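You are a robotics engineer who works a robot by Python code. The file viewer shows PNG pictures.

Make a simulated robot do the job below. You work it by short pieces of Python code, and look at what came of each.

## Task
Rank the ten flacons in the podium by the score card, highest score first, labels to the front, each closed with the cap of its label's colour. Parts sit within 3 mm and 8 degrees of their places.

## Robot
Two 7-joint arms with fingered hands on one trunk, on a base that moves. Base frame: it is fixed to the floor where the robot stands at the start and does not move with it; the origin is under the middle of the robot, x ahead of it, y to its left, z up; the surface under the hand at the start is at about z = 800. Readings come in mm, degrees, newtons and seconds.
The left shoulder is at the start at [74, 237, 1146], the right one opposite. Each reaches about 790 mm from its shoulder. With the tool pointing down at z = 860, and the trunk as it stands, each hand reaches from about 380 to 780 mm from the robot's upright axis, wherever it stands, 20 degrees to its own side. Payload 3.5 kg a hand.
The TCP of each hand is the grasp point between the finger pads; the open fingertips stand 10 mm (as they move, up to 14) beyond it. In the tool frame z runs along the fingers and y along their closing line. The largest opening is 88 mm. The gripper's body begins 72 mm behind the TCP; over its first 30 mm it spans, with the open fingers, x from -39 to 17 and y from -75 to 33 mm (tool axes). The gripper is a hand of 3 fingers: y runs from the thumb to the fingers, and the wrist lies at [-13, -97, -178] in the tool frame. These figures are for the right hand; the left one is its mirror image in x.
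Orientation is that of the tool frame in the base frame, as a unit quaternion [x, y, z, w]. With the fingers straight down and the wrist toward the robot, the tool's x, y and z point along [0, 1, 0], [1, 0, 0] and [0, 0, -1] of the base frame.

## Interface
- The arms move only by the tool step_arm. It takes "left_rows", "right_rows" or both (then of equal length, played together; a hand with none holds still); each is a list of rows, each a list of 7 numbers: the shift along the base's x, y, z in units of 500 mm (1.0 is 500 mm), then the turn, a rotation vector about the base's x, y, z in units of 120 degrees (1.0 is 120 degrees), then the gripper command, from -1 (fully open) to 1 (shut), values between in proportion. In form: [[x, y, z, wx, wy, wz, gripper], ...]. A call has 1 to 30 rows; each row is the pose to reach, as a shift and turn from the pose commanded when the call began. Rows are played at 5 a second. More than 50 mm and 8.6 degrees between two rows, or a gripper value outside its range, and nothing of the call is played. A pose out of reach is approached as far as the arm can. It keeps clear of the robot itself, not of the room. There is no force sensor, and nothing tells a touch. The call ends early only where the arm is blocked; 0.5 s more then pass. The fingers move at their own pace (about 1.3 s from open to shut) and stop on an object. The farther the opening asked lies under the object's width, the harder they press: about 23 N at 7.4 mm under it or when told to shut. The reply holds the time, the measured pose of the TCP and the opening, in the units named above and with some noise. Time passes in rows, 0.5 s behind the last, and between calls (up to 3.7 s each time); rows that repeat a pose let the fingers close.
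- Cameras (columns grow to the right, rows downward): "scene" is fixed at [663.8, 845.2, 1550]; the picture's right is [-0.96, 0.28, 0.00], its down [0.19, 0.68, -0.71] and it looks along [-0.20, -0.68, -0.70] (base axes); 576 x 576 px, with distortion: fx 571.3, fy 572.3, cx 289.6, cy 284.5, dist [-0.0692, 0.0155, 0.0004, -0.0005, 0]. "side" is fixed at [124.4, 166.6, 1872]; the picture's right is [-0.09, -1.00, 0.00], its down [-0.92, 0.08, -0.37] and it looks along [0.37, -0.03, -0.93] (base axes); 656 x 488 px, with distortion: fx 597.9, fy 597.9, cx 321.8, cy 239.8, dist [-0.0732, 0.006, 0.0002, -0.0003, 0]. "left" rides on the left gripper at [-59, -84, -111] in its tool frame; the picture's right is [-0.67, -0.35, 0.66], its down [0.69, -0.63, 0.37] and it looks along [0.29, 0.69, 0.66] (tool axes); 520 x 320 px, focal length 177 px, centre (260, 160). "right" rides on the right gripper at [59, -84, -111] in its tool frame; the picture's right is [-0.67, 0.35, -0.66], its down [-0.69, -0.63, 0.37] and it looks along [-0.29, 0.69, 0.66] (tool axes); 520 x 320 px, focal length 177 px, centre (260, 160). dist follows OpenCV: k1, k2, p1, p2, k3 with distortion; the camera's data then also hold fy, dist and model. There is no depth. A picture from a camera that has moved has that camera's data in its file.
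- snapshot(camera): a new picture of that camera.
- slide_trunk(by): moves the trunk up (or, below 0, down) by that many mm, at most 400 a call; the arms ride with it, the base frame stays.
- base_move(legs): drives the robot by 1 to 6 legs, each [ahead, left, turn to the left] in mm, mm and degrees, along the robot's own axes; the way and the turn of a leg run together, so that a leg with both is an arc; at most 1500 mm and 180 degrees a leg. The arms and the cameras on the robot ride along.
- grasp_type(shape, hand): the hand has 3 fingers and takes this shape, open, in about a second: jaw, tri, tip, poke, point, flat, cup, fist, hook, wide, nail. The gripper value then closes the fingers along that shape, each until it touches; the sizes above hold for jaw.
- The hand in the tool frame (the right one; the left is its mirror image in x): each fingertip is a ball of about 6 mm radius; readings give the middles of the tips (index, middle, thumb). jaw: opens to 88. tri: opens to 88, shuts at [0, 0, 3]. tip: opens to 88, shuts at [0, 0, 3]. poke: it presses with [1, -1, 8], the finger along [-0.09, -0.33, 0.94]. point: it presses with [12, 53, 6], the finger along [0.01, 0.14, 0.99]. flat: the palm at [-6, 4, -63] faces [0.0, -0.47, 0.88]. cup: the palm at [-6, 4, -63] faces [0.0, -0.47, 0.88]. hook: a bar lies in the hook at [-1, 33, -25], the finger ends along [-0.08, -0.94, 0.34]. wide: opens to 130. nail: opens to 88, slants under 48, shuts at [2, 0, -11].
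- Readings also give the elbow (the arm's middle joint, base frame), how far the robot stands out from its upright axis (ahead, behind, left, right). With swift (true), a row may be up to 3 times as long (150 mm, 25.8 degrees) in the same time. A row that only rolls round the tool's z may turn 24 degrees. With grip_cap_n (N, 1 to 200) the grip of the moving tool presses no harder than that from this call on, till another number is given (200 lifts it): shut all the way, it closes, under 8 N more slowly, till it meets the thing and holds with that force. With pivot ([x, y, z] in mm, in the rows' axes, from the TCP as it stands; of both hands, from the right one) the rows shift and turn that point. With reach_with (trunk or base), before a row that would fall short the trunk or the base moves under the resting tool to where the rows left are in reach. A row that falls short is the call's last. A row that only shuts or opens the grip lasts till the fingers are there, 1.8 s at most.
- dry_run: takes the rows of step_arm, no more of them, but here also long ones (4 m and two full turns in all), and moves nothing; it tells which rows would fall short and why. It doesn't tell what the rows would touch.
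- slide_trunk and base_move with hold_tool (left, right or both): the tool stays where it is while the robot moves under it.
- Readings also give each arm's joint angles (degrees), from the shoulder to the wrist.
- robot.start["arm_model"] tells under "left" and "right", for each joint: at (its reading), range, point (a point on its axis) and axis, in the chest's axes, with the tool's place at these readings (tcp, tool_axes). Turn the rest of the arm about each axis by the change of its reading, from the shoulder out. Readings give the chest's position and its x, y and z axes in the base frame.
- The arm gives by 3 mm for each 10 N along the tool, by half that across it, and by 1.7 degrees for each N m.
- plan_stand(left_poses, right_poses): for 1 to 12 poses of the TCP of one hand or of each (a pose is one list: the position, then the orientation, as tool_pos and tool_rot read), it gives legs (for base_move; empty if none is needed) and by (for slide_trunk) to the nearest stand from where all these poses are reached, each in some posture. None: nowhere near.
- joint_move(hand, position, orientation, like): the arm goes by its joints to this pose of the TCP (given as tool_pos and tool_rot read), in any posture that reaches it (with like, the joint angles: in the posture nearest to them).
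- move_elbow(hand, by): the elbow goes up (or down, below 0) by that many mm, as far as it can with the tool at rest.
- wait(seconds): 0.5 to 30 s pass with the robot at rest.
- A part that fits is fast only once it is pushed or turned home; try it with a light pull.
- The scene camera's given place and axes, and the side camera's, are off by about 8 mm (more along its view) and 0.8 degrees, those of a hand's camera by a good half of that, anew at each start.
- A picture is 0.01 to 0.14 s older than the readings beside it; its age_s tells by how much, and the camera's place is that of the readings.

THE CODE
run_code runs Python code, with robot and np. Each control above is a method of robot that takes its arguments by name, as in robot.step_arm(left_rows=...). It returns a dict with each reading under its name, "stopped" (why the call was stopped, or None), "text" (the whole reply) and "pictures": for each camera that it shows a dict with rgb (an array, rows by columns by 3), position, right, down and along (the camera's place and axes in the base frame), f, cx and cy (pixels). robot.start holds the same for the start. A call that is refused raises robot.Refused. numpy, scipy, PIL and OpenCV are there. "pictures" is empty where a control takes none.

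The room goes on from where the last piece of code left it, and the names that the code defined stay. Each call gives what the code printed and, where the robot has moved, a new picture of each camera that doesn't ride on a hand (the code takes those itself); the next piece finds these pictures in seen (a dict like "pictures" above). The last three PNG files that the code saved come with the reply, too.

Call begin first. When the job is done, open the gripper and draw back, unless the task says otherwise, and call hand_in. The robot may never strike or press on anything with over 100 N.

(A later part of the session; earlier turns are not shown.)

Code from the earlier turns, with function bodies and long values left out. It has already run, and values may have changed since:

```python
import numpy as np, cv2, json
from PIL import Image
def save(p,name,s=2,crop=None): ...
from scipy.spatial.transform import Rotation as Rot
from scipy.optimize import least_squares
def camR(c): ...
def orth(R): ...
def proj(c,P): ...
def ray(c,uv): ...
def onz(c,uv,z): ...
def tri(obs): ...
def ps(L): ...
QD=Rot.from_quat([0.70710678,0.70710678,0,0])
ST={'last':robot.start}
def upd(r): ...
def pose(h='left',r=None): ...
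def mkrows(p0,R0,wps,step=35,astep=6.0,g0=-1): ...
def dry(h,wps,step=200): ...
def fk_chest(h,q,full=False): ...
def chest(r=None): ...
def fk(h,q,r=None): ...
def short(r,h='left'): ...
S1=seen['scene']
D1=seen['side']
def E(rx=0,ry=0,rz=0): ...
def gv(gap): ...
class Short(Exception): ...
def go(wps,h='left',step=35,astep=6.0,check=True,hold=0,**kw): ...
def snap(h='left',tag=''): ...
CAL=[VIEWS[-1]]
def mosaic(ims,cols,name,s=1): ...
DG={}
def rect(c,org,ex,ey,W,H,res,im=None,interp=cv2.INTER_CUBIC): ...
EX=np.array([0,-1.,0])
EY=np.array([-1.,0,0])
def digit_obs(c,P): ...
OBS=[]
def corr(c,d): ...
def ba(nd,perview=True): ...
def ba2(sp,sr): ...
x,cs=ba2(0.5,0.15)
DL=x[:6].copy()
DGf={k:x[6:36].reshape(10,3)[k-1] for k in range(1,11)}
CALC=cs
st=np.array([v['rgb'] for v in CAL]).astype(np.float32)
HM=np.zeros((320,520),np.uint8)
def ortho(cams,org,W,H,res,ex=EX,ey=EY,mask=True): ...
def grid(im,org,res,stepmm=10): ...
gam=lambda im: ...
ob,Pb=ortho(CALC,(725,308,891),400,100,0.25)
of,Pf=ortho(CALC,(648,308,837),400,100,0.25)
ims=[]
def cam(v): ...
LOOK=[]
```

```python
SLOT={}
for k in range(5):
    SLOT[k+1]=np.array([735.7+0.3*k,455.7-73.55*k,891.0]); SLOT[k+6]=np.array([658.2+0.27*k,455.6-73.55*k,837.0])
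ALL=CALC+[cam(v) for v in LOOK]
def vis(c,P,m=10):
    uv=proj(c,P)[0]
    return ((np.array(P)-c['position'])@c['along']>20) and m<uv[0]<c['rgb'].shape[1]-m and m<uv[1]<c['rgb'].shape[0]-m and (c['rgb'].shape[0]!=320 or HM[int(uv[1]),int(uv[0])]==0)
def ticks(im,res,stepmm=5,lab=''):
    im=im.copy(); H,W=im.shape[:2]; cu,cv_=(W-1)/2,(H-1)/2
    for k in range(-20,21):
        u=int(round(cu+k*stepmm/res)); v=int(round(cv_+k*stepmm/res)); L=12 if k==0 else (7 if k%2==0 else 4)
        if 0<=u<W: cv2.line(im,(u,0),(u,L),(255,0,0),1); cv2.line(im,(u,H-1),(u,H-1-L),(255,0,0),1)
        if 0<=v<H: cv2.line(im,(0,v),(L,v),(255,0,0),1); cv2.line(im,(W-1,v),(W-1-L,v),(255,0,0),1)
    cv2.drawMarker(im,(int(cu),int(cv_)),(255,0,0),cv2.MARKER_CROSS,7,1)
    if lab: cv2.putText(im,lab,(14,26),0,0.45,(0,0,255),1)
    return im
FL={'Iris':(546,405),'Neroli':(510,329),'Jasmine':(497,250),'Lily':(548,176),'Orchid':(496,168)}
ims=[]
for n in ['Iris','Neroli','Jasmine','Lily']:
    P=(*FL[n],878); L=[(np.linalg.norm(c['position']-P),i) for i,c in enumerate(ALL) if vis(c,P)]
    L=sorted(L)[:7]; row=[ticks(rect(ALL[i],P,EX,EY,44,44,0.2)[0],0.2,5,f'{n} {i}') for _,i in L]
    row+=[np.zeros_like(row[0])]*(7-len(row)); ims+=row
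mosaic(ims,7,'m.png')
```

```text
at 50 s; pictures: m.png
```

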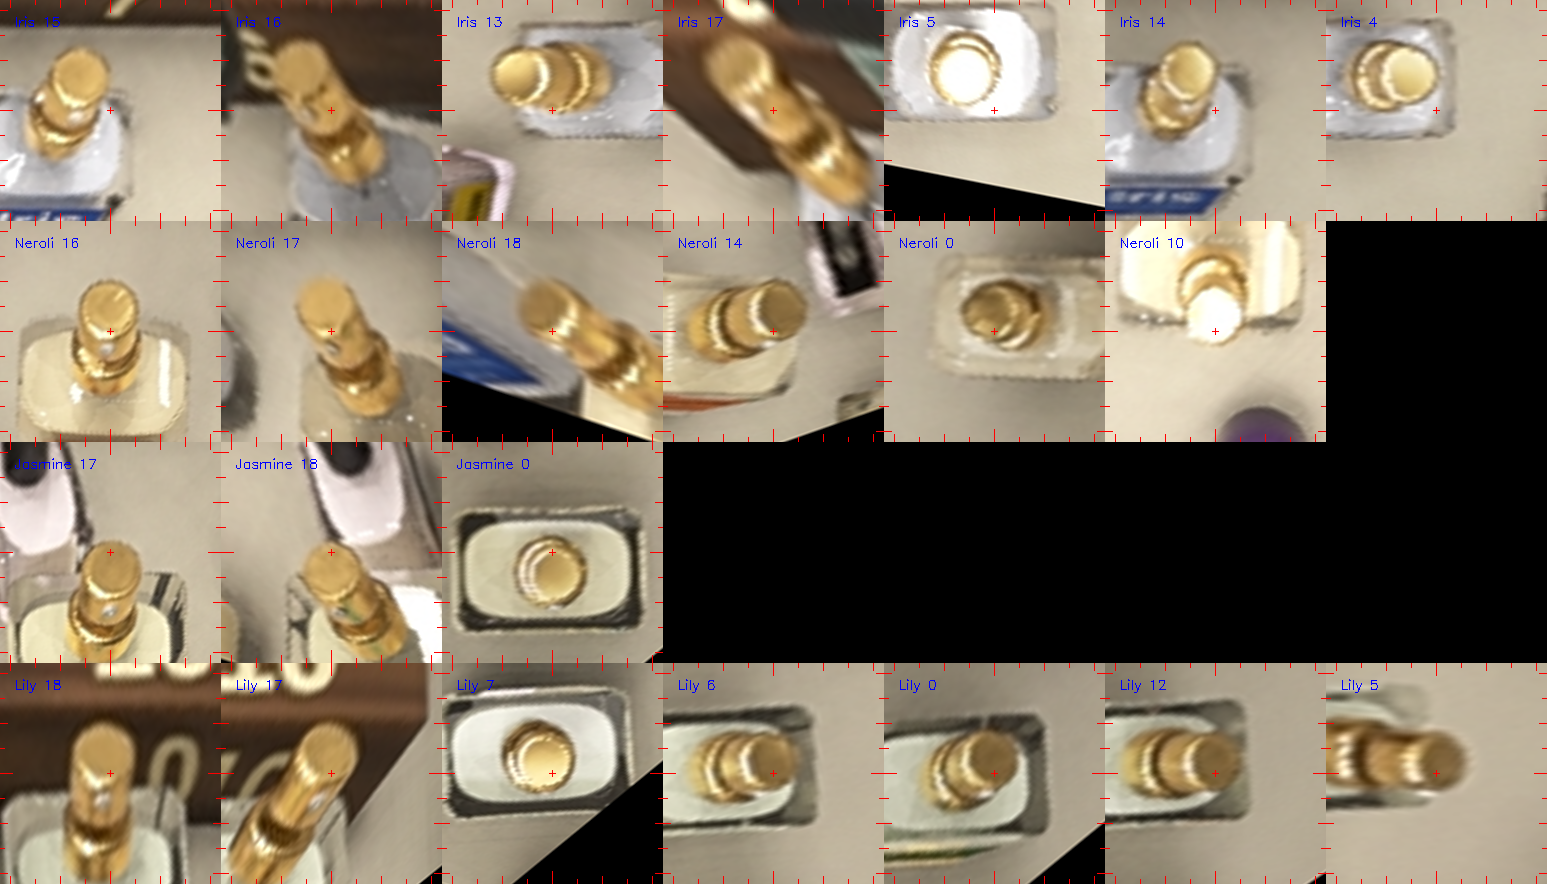

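```python
def from_rect(c,org,px,res=0.2,n=221,ex=EX,ey=EY):
    P=np.array(org,float)+(px[0]-(n-1)/2)*res*ex+(px[1]-(n-1)/2)*res*ey
    return (c,proj(c,P)[0])
pk={'Iris':{15:(81,73),13:(78,76),5:(80,74),14:(84,69),4:(85,74),16:(79,66)},
'Lily':{18:(103,87),17:(107,88),7:(103,99),6:(107,99),0:(106,95),5:(114,98)},
'Neroli':{16:(108,86),17:(104,85),18:(104,84),14:(116,86),0:(106,92),10:(110,96)},
'Jasmine':{17:(111,127),18:(110,128),0:(115,130)}}
TOP={}
for n,d in pk.items():
    P,e=tri([from_rect(ALL[i],(*FL[n],878),px) for i,px in d.items()]); TOP[n]=P; print(n,P,np.round(e,1))
EZ=np.array([0,0,-1.])
ims=[]
for n,i,yaw in [('Lily',18,4),('Lily',17,4),('Jasmine',17,0),('Neroli',16,0)]:
    ex=np.array([np.sin(np.radians(yaw)),-np.cos(np.radians(yaw)),0]); nx=np.array([np.cos(np.radians(yaw)),np.sin(np.radians(yaw)),0])
    ims.append(ticks(rect(ALL[i],np.array([*TOP[n][:2],840])-13*nx,ex,EZ,70,110,0.2)[0],0.2,5,n+' front'))
for n,i,yaw in [('Lily',18,4),('Lily',17,4),('Jasmine',17,0),('Neroli',16,0)]:
    d=np.array([*TOP[n][:2],0])-ALL[i]['position']; d[2]=0; d/=np.linalg.norm(d)
    ims.append(ticks(rect(ALL[i],np.array([*TOP[n][:2],840]),np.array([d[1],-d[0],0]),EZ,70,110,0.2)[0],0.2,5,n+' axis'))
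mosaic(ims,4,'m.png')
```

```text
Iris [553.2 410.7 879.4] [0.7 0.7 0.4 0.6 0.2 0.4]
Lily [550.4 177.6 880. ] [0.1 0.5 0.1 0.6 0.3 0.3]
Neroli [513.8 329.1 879.8] [0.5 0.4 0.7 1.1 0.4 0.6]
Jasmine [493.  249.5 878.8] [0.7 0.2 0.6]
at 50 s; pictures: m.png
```

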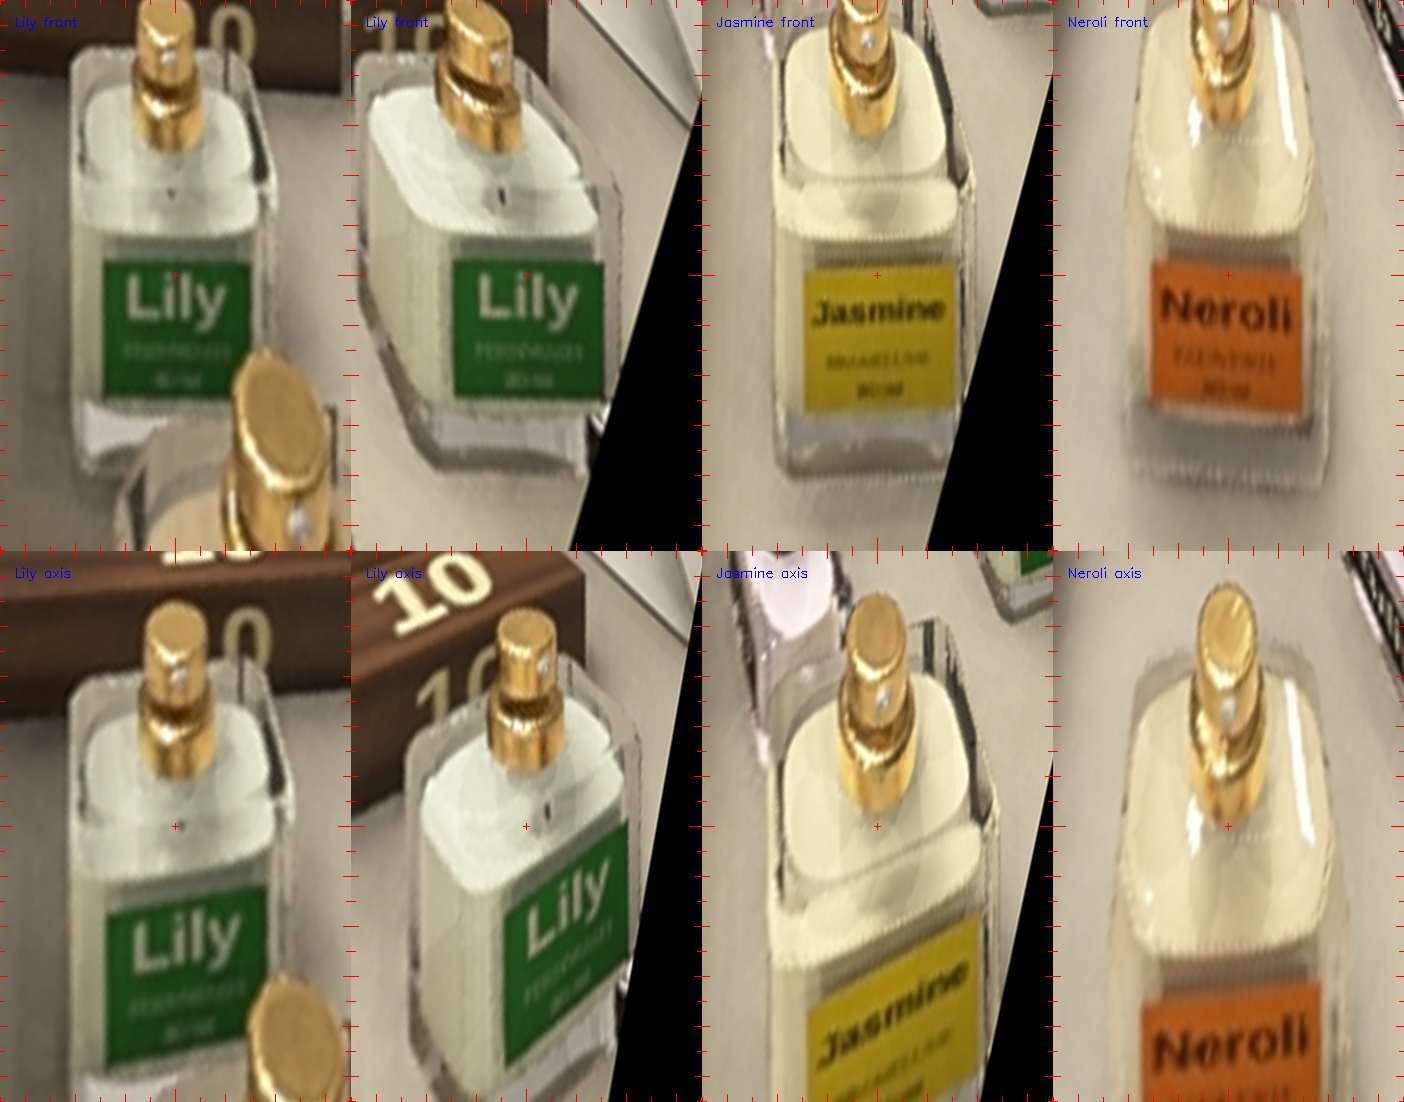

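```python
r=go([((600,480,1050),QD,gv(41)),((610,540,1170),E(-25,0,0),gv(41))]); r=upd(robot.wait(seconds=1)); print(short(r),r['left_fingertips'])
HS=[]
for g in (41,26,60):
    r=go([(pose()[0],pose()[1],gv(g))],hold=3); print(short(r),r['left_fingertips'])
    s=robot.snapshot(camera='scene')['pictures']['scene']; HS.append((s,pose(),r['left_fingertips'])); v=snap(tag='gap%d'%g)
ims=[]
for s,(p,R),ft in HS:
    M=R.as_matrix()
    ims.append(ticks(rect(s,p-M[:,2]*60,-M[:,1],M[:,2],200,180,0.4)[0],0.4,10))
mosaic(ims,3,'m.png')
ims=[]
for c in (S1,D1): ims.append(np.hstack([rect(c,DGf[k],EX,EY,70,70,0.5)[0] for k in range(1,11)]))
mosaic(ims,1,'l.png')
```

```text
t=54.3 p=[ 607.3  538.9 1171.3] rot=[-25.    0.   -0.2] gap=40.4 elbow=[ 230.8  658.2 1249.8] stopped=None [[-5.4, 26.0, 2.6], [8.9, 26.5, 3.2], [-0.4, -27.5, 2.9]]
t=55.2 p=[ 607.2  538.9 1171.3] rot=[-25.    0.   -0.2] gap=40.4 elbow=[ 230.8  658.2 1249.8] stopped=None [[-5.4, 26.0, 2.6], [8.9, 26.5, 3.2], [-0.4, -27.5, 2.9]]
t=57.3 p=[ 607.2  538.9 1171.3] rot=[-25.    0.   -0.2] gap=24.5 elbow=[ 230.8  658.2 1249.8] stopped=None [[-5.1, 18.7, 4.9], [9.3, 18.7, 2.8], [-0.5, -19.3, 3.6]]
t=59.4 p=[ 607.3  538.9 1171.3] rot=[-25.    0.   -0.2] gap=61.5 elbow=[ 230.8  658.2 1249.8] stopped=None [[-5.2, 35.6, 4.5], [8.6, 35.2, 3.9], [0.5, -35.8, 3.7]]
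at 60 s; pictures: scene, side, m.png, l.png
```

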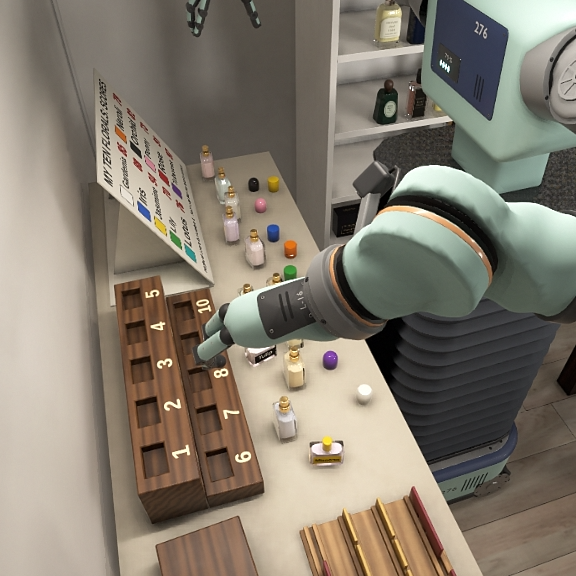

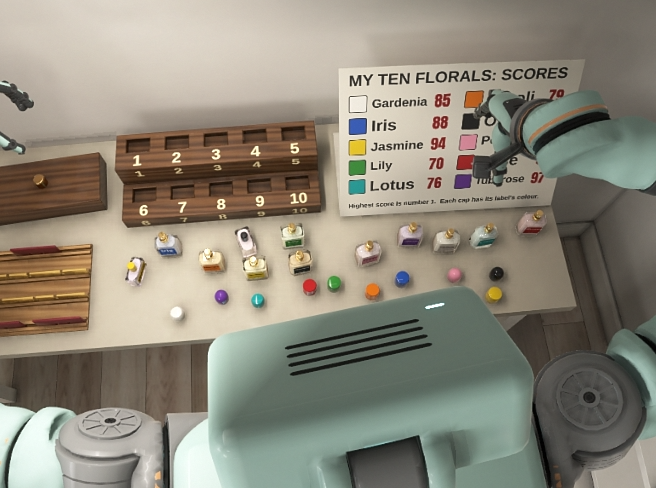

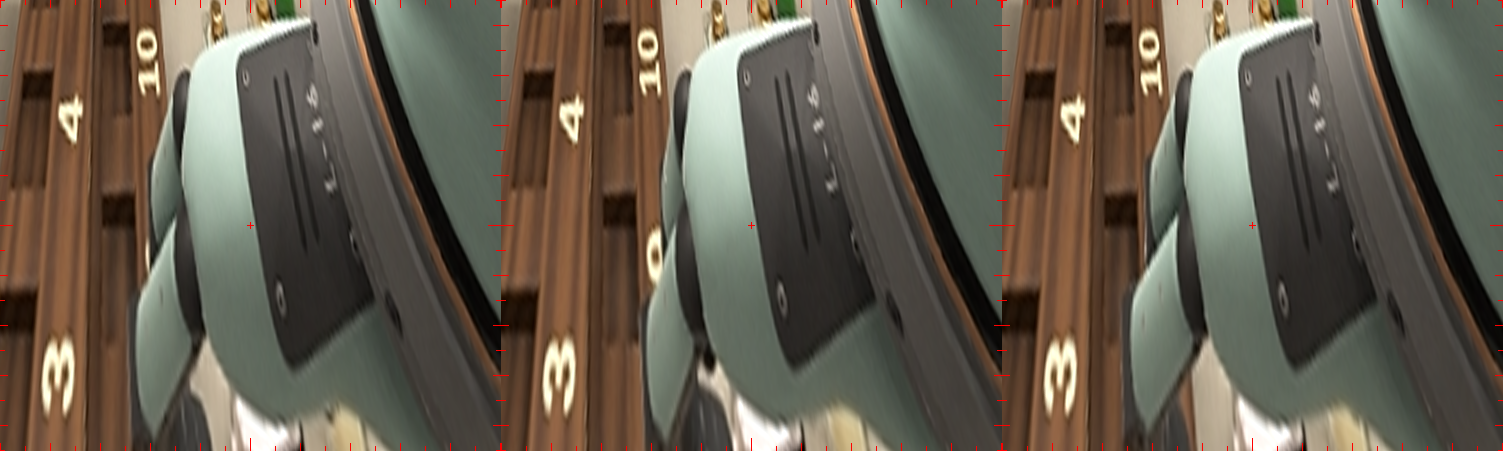

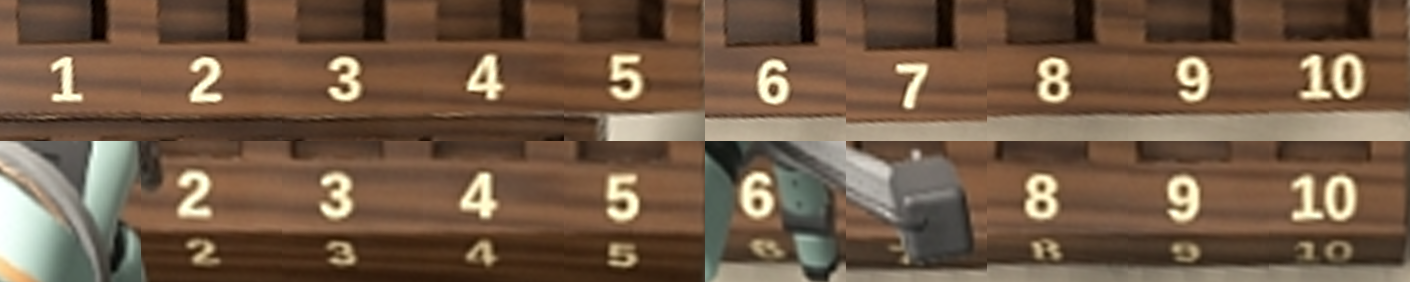

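```python
D2=seen['side']
r=go([((620,560,1170),E(35,0,0),gv(60))]); r=upd(robot.wait(seconds=1)); print(short(r))
HS=[]
for g in (60,41,24):
    r=go([(pose()[0],pose()[1],gv(g))],hold=3); print(short(r),r['left_fingertips'])
    s=robot.snapshot(camera='scene')['pictures']['scene']; HS.append((s,pose(),r['left_fingertips']))
ims=[]
for s,(p,R),ft in HS:
    M=R.as_matrix()
    ims.append(ticks(rect(s,p-M[:,2]*50,-M[:,1],M[:,2],200,180,0.4)[0],0.4,10))
mosaic(ims,3,'m.png')
```

```text
t=63.7 p=[ 620.6  560.3 1168.4] rot=[34.8  0.1  0.3] gap=61.5 elbow=[ 294.6  634.5 1264.7] stopped=None
t=64.6 p=[ 620.6  560.3 1168.4] rot=[34.8  0.1  0.3] gap=61.5 elbow=[ 294.6  634.5 1264.7] stopped=None [[-5.2, 35.6, 4.5], [8.6, 35.2, 3.9], [0.5, -35.8, 3.7]]
t=66.2 p=[ 620.6  560.3 1168.4] rot=[34.8  0.1  0.3] gap=41.2 elbow=[ 294.6  634.5 1264.7] stopped=None [[-5.2, 26.0, 4.0], [8.4, 25.4, 2.3], [0.5, -28.3, 3.4]]
t=67.8 p=[ 620.6  560.3 1168.4] rot=[34.8  0.1  0.3] gap=23.0 elbow=[ 294.6  634.5 1264.7] stopped=None [[-4.7, 18.8, 2.8], [9.1, 17.8, 2.9], [0.2, -17.9, 3.0]]
at 68 s; pictures: scene, side, m.png
```

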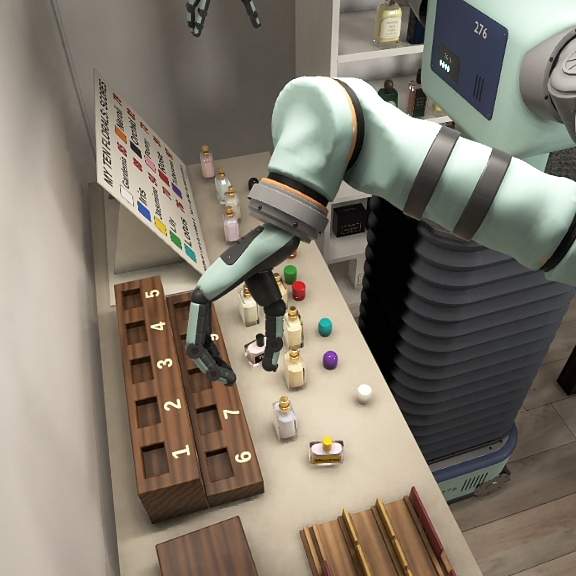

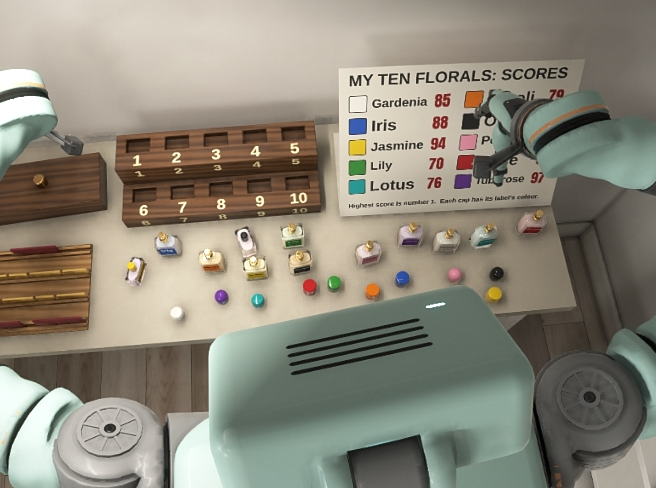

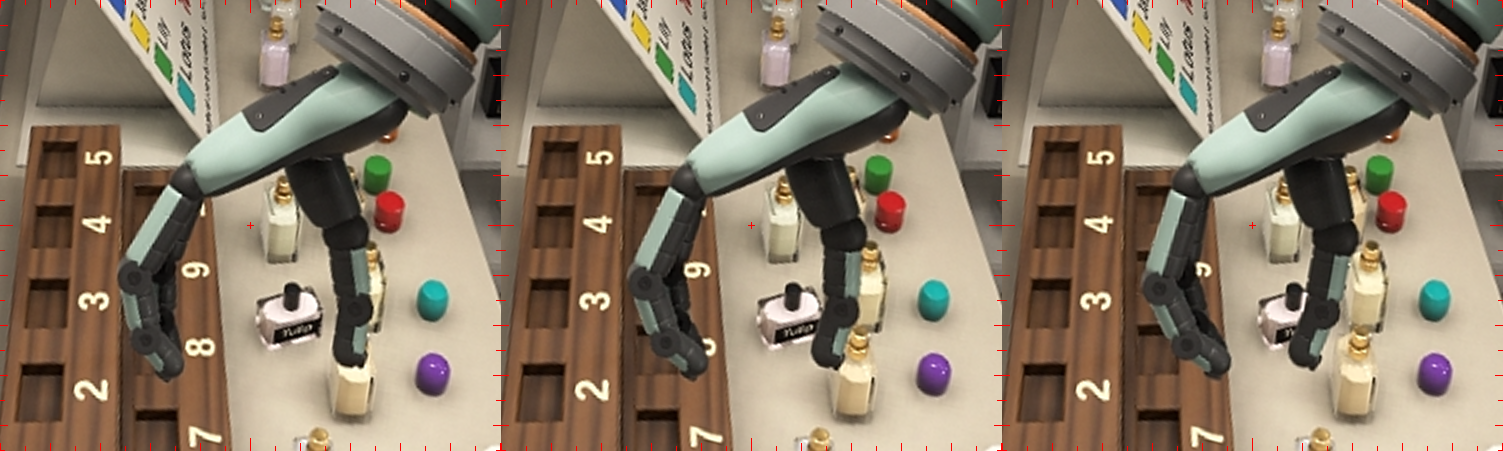

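```python
D2=seen['side']
def fitcam(c,obs,w):
    def res(d): 
        cc=corr(c,d); return np.concatenate([np.ravel([(proj(cc,P)[0]-uv)/s for (P,uv),s in zip(obs,w)]),d/np.array([8,8,12,.8,.8,.8])])
    s=least_squares(res,np.zeros(6)); cc=corr(c,s.x)
    print(s.x.round(2).tolist(),[round(float(np.linalg.norm(proj(cc,P)[0]-uv)),2) for P,uv in obs]); return s.x
FX={}
for nm,c in (('scene',S1),('side',D2)):
    d=np.zeros(6)
    if nm=='side': d=fitcam(c,[(DGf[1],np.array([137,160.5])),(DGf[5],np.array([295,148.5])),(DGf[6],np.array([143.5,210.5])),(DGf[10],np.array([299,198.5]))],[1]*4)
    for it in range(2):
        cc=corr(c,d); obs=[(DGf[k],digit_obs(cc,DGf[k])) for k in range(1,11)]
        d=fitcam(c,obs,[0.15]*10)
    FX[nm]=d
FL.update({k:tuple(v[:2]) for k,v in TOP.items()})
FL.update({'Peony':(503,50),'Tuberose':(533,-32),'Gardenia':(515,-97),'Lotus':(522,-170),'Rose':(535,-255)})
ims=[]
for nm,c in (('scene',S1),('side',D2)):
    for n in FL: ims.append(ticks(rect(corr(c,FX[nm]),(*FL[n],879.5),EX,EY,60,60,0.2)[0],0.2,5,n))
mosaic(ims,5,'m.png')
```

```text
[-1.57, 2.06, -1.04, 0.08, -0.1, 0.79] [0.08, 0.14, 0.1, 0.06, 0.06, 0.08, 0.08, 0.05, 0.05, 0.07]
[-1.55, 2.12, -1.01, 0.09, -0.1, 0.79] [0.08, 0.14, 0.1, 0.06, 0.06, 0.08, 0.08, 0.06, 0.05, 0.08]
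[0.53, 0.58, 5.27, -0.13, 0.31, -0.4] [0.39, 0.41, 0.22, 0.22]
[-3.29, 0.19, 4.18, -0.22, 0.53, -0.25] [0.04, 0.13, 0.15, 0.04, 0.05, 0.05, 0.04, 0.09, 0.02, 0.06]
[-3.25, 0.18, 4.2, -0.22, 0.53, -0.25] [0.04, 0.13, 0.15, 0.05, 0.05, 0.05, 0.04, 0.09, 0.02, 0.06]
at 68 s; pictures: m.png
```

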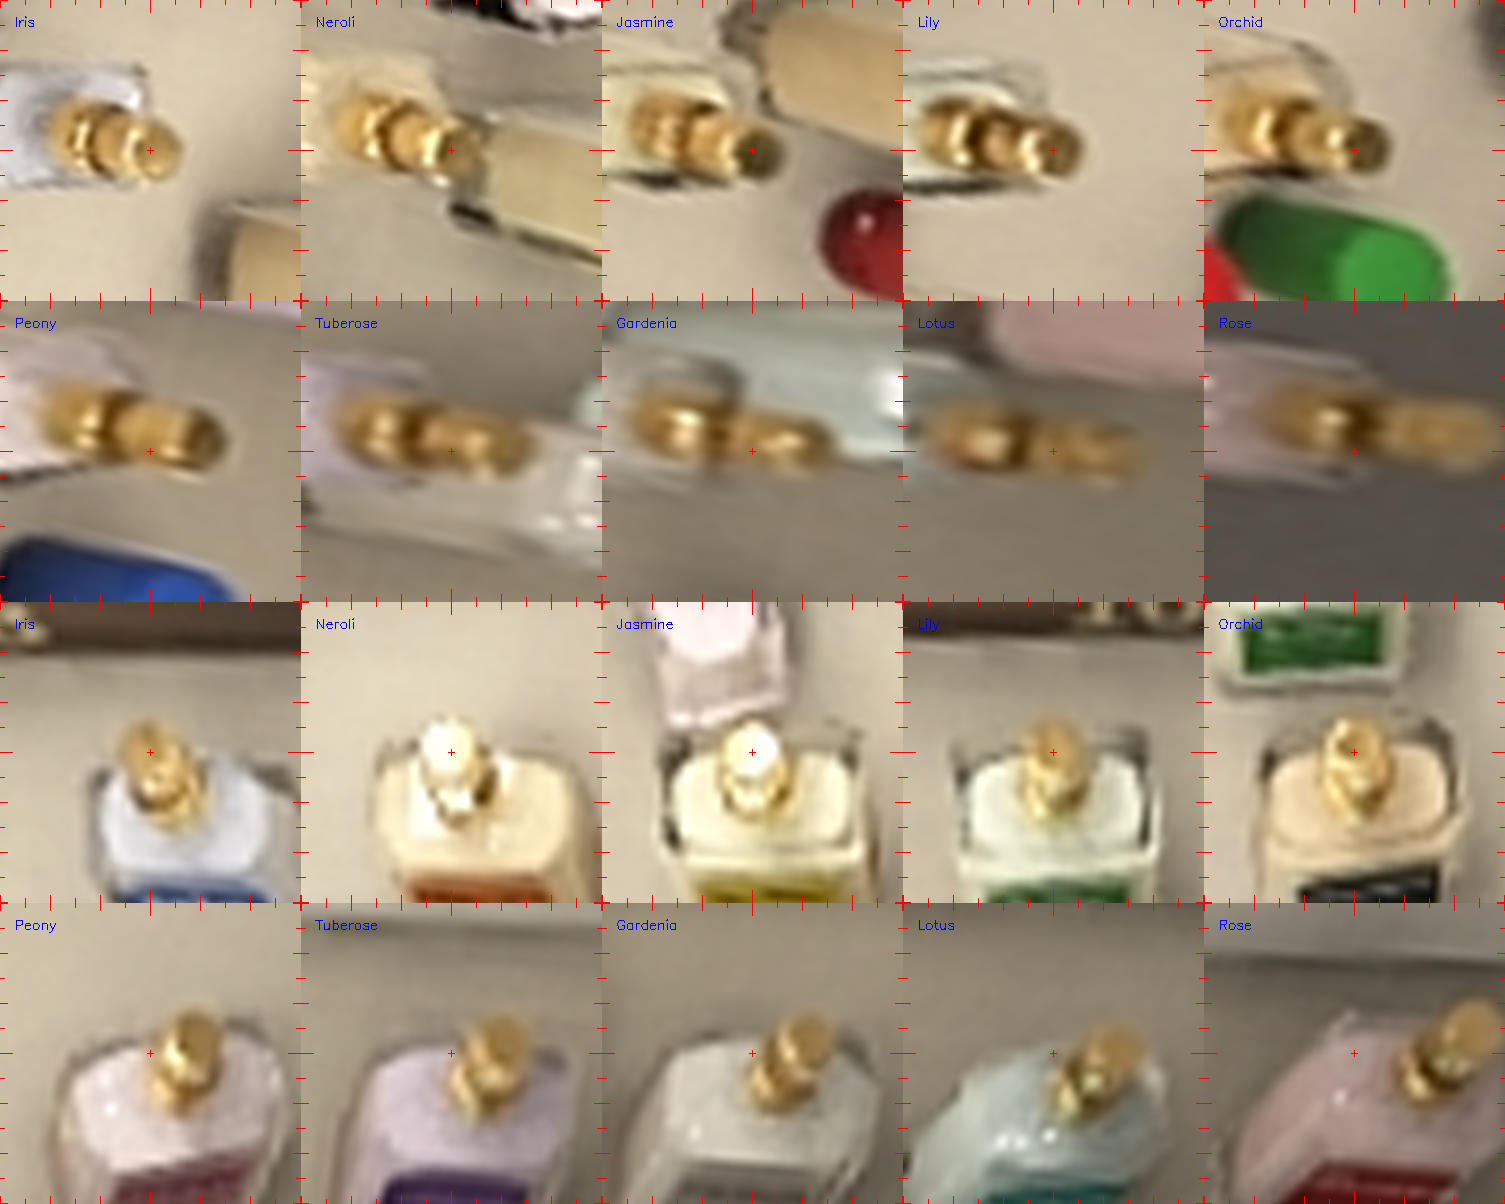

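```python
SC=corr(S1,FX['scene']); DC=corr(D2,FX['side'])
FL.update({'Orchid':(496.6,167.2),'Peony':(505,41),'Tuberose':(534.5,-42),'Gardenia':(517,-108),'Lotus':(521,-182),'Rose':(539.5,-280)})
cp={'white':((364,394),(177,313)),'purple':((330,360),(222,297)),'teal':((325,327),(258,300)),'red':((299,291),(309,287)),'green':((290,274),(334,284)),'orange':((290,249),(373,291)),
'blue':((273,233),(402,279)),'pink':((261,205),(455,275)),'black':((254,185),(497,273)),'yellow':((273,185),(494,295))}
CP={}
for n,(a,b) in cp.items():
    P,e=tri([(SC,a),(DC,b)]); CP[n]=P; print(n,P,np.round(e,1))
ims=[]
for n in CP:
    d=CP[n]-SC['position']; d[2]=0; d/=np.linalg.norm(d)
    ims.append(ticks(rect(SC,(*CP[n][:2],815),np.array([d[1],-d[0],0]),EZ,50,70,0.2)[0],0.2,5,n))
for n in CP: ims.append(ticks(rect(DC,(*CP[n][:2],828),EX,EY,50,70,0.2)[0],0.2,5,n))
mosaic(ims,5,'m.png')
save(D2,'d.png',5,(540,180,656,488))
for uv in [(337,60),(334,140),(331,200)]:
    v=ray(SC,uv); print([ (SC['position']+v*(x_-SC['position'][0])/v[0]).round(0).tolist() for x_ in (130,170,210)])
```

```text
white [422.9 396.2 817.1] [0.5 0.4]
purple [448.7 314.6 810.4] [0.2 0.2]
teal [435.5 248.9 815.4] [0.6 0.5]
red [452.4 154.3 815.7] [0.5 0.5]
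green [454.8 107.6 815.8] [0.1 0.1]
orange [434.9  37.7 814.4] [0.6 0.6]
blue [453.6 -18.9 814.5] [0.4 0.4]
pink [ 453.1 -119.3  812.7] [0.5 0.6]
black [ 449.7 -199.4  810.9] [1.  1.1]
yellow [ 408.5 -185.9  810.7] [0.6 0.7]
[[130.0, -543.0, 916.0], [170.0, -440.0, 963.0], [210.0, -336.0, 1010.0]]
[[130.0, -538.0, 677.0], [170.0, -435.0, 742.0], [210.0, -332.0, 807.0]]
[[130.0, -540.0, 460.0], [170.0, -436.0, 541.0], [210.0, -333.0, 622.0]]
at 68 s; pictures: m.png, d.png
```

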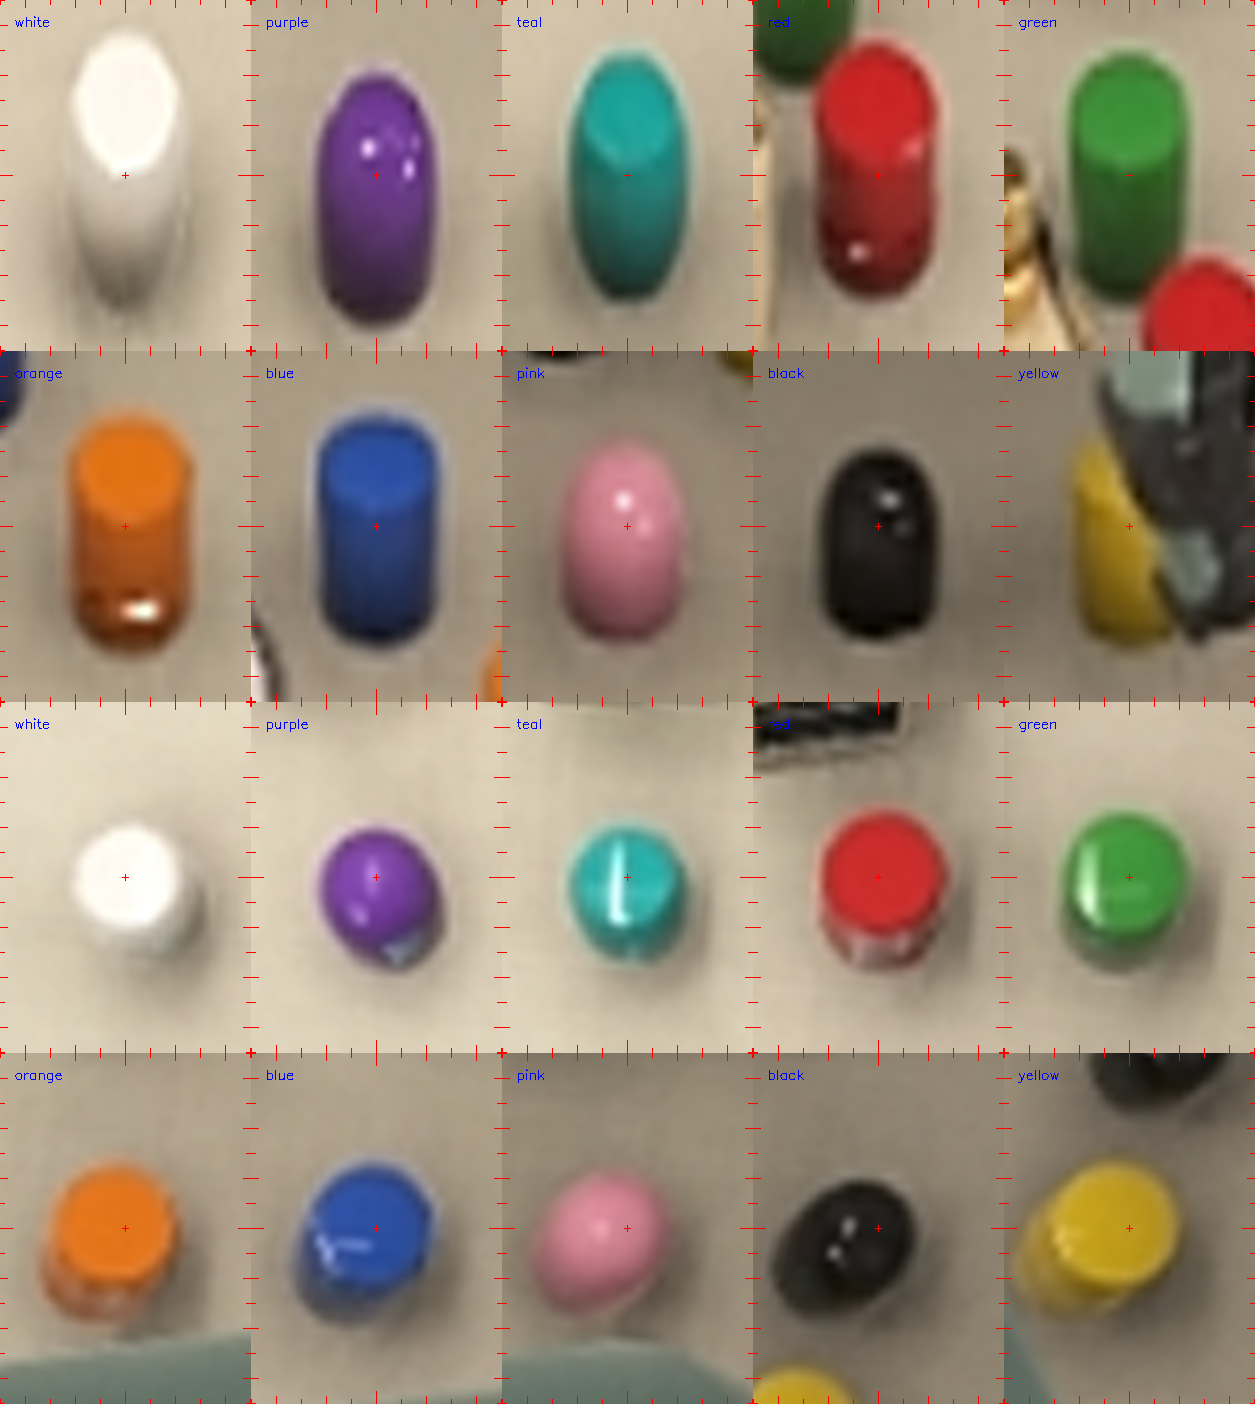

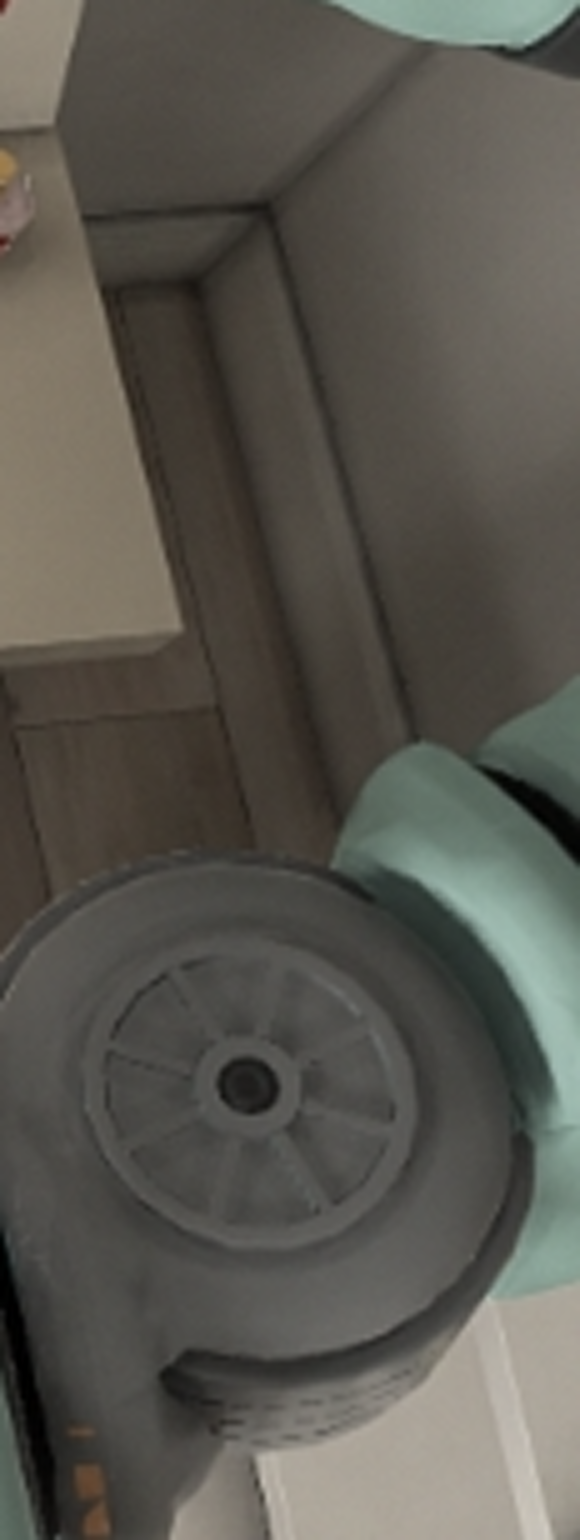

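```python
print('floor corner',onz(DC,(540+200/5,180+285/5),0), 'skirting top at x', [onz(DC,(540+268/5,180+208/5),z) for z in (80,100,120)])
ims=[]
for k,i in ((3,9),(3,3),(8,9),(7,3)):
    c=ALL[i]; s=SLOT[k]
    if k<6 or True:
        ims.append(ticks(gam(rect(c,s+np.array([14.5,0,0]),EX,EZ,70,60,0.2)[0]),0.2,5,f'slot{k} v{i} back wall'))
for k in (1,6):
    ims.append(ticks(gam(rect(SC,SLOT[k]+np.array([0,-21.7,0]),np.array([-1.,0,0]),EZ,70,60,0.2)[0]),0.2,5,f'slot{k} right wall'))
for i in (15,16): ims.append(ticks(gam(rect(ALL[i],(607.5,470,820),EX,EZ,70,60,0.2)[0]),0.2,5,f'front v{i} z820'))
mosaic(ims,4,'m.png')
```

```text
floor corner [ 804.8 -799.9    0. ] skirting top at x [array([ 826.2, -819. ,   80. ]), array([ 818.4, -807.9,  100. ]), array([ 810.5, -796.9,  120. ])]
at 68 s; pictures: m.png
```

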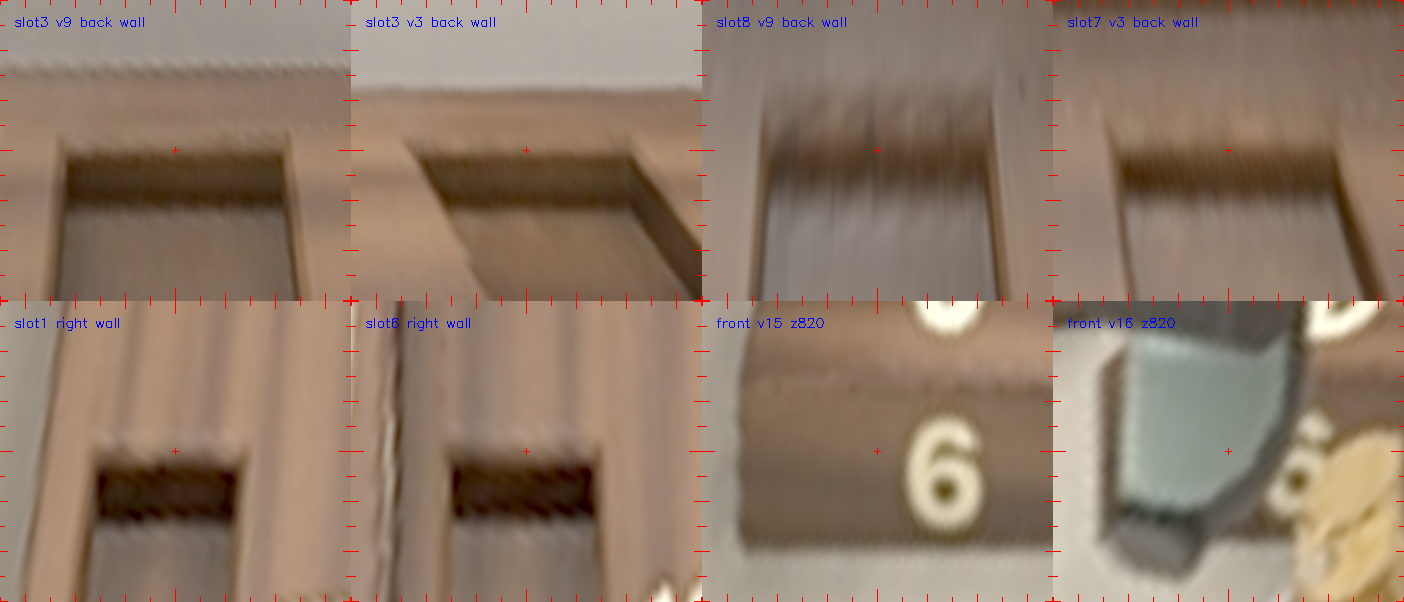

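```python
def shelfd(r): 
    e=np.array(r['right_elbow']); return float(np.hypot(max(e[0]-195,0),max(e[1]+395,0)))
r=go([((540,-100,1080),QD)],h='right'); print(short(r,'right'),shelfd(r),r['right_joint angles'])
r=upd(robot.move_elbow(hand='right',by=-150)); print(short(r,'right'),shelfd(r),r['right_joint angles'])
```

```text
t=69.2 p=[ 542.1 -100.3 1077.8] rot=[-0.1  0.1 -0.1] gap=87.9 elbow=[ 303.1 -364.5 1267.3] stopped=None 112.32034544106426 [63.3, 79.8, -56.9, 132.5, 82.5, -89.2, 99.2]
t=70.5 p=[ 542.  -100.4 1078.1] rot=[ 0.1  0.1 -0.1] gap=87.9 elbow=[ 307.  -325.4 1118. ] stopped=None 131.8641725412934 [36.1, 54.2, -18.3, 131.0, 89.1, -125.1, 96.2]
at 71 s; pictures: scene, side
```

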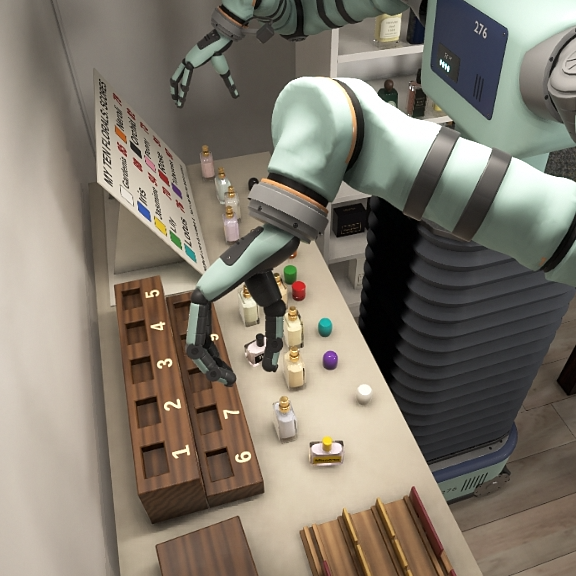

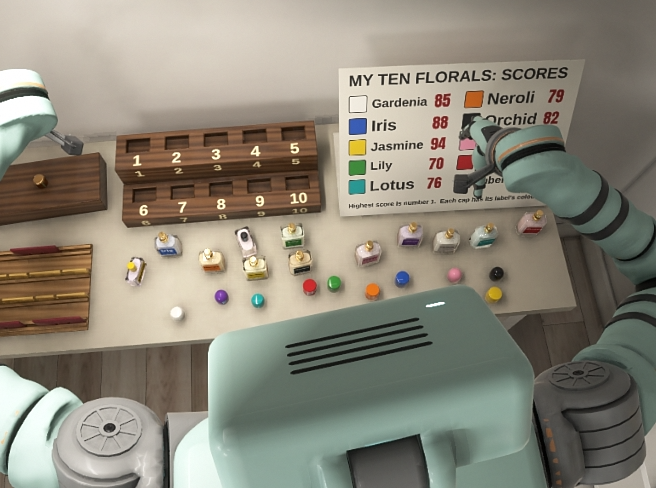

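```python
RC=[snap('right','cal')]
r=upd(robot.move_elbow(hand='right',by=-50)); print(short(r,'right'),shelfd(r),r['right_joint angles'])
for p,R in [((545,-130,1000),E()),((545,-170,970),E(0,0,0)),((545,-210,960),E(0,-10,0))]:
    r=go([(p,R)],h='right'); print(short(r,'right'),shelfd(r),r['right_joint angles']); RC.append(snap('right','cal'))
    if shelfd(r)<105: break
mosaic([v['rgb'] for v in RC],2,'l.png',1.5)
```

```text
t=71.9 p=[ 542.4 -100.5 1078. ] rot=[-0.1  0.1 -0.1] gap=87.9 elbow=[ 311.3 -288.8 1071.9] stopped=None 157.49326969746994 [32.9, 43.0, -10.5, 130.7, 91.2, -139.1, 96.1]
t=73.5 p=[ 541.2 -132.1 1004. ] rot=[-0.1  0.1 -0.1] gap=87.9 elbow=[ 249.7 -277.2 1018.9] stopped=None 129.88044502541558 [18.3, 36.4, -6.0, 127.6, 69.2, -121.0, 71.7]
t=74.9 p=[ 547.4 -166.8  968.1] rot=[-0.1  0.1 -0.1] gap=87.9 elbow=[ 219.3 -281.2 1010. ] stopped=None 116.36550176061634 [12.5, 36.6, -2.4, 122.5, 63.0, -108.4, 58.7]
t=76.2 p=[ 543.2 -211.4  960.3] rot=[  0.2 -10.1   0.1] gap=87.9 elbow=[ 161.2 -296.  1009. ] stopped=None 99.0 [1.4, 37.5, 4.8, 123.7, 53.6, -86.0, 43.1]
at 77 s; pictures: scene, side, l.png
```

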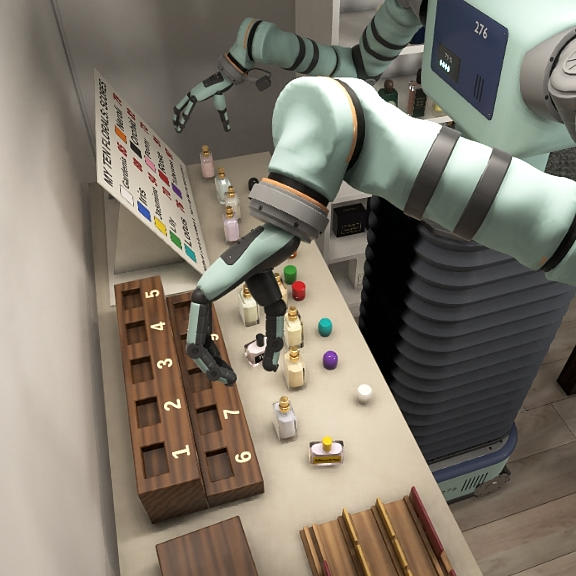

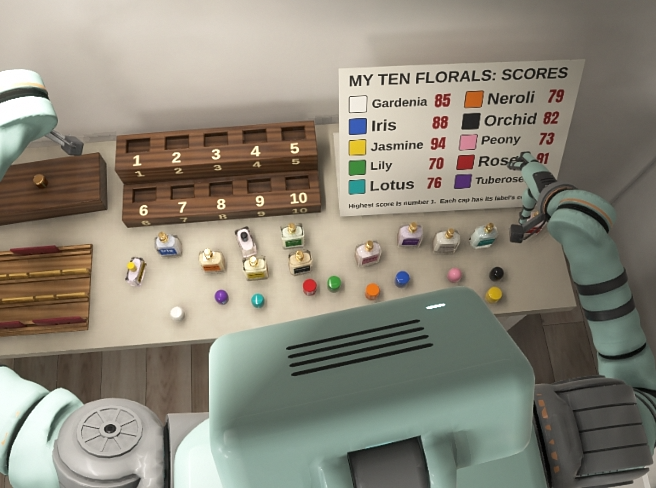

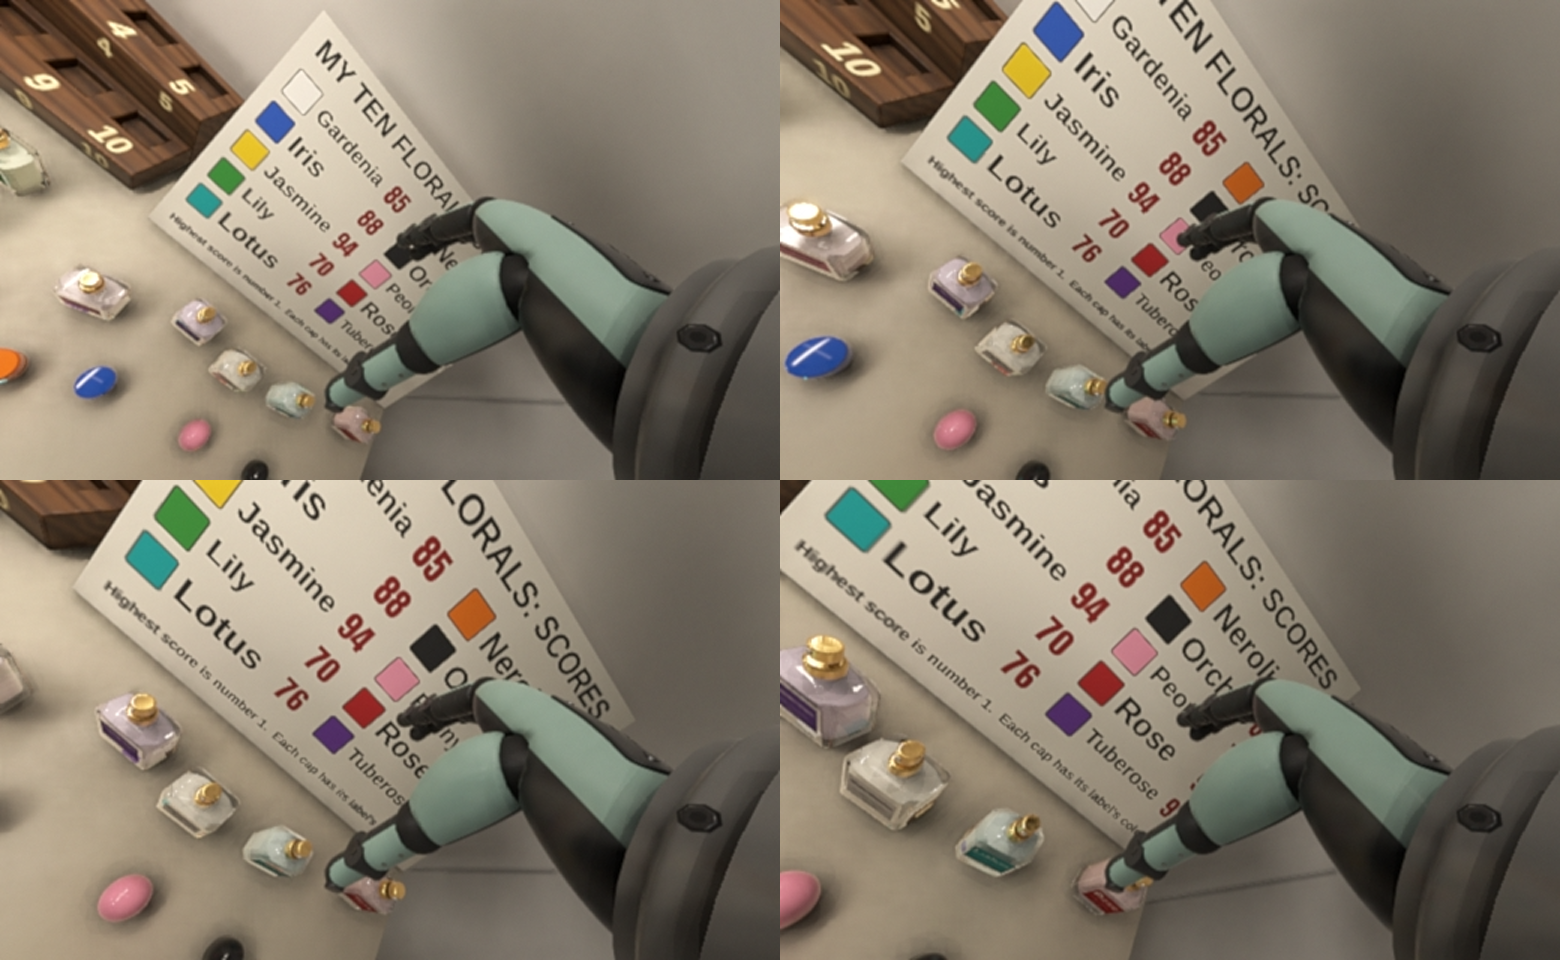

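```python
for p,R in [((560,-220,1020),E()),((580,-290,1070),E(0,0,-10))]:
    r=go([(p,R)],h='right'); print(short(r,'right'),shelfd(r),r['stands out'])
ims=[]
for n in FL:
    ims.append(ticks(rect(DC,(FL[n][0]-13,FL[n][1],829),EX,EY,60,40,0.2)[0],0.2,5,n))
mosaic(ims,5,'m.png')
```

```text
t=77.5 p=[ 563.9 -217.9 1022.1] rot=[-0.2  0.   0. ] gap=87.9 elbow=[ 236.8 -325.5 1054.6] stopped=None 81.10172624549986 [567.0, 254.0, 570.0, 532.0]
t=78.6 p=[ 580.7 -291.3 1069.6] rot=[  0.4   0.1 -10.1] gap=87.9 elbow=[ 248.7 -346.7 1091.9] stopped=None 72.22589563307609 [567.0, 254.0, 569.0, 551.0]
at 79 s; pictures: scene, side, m.png
```

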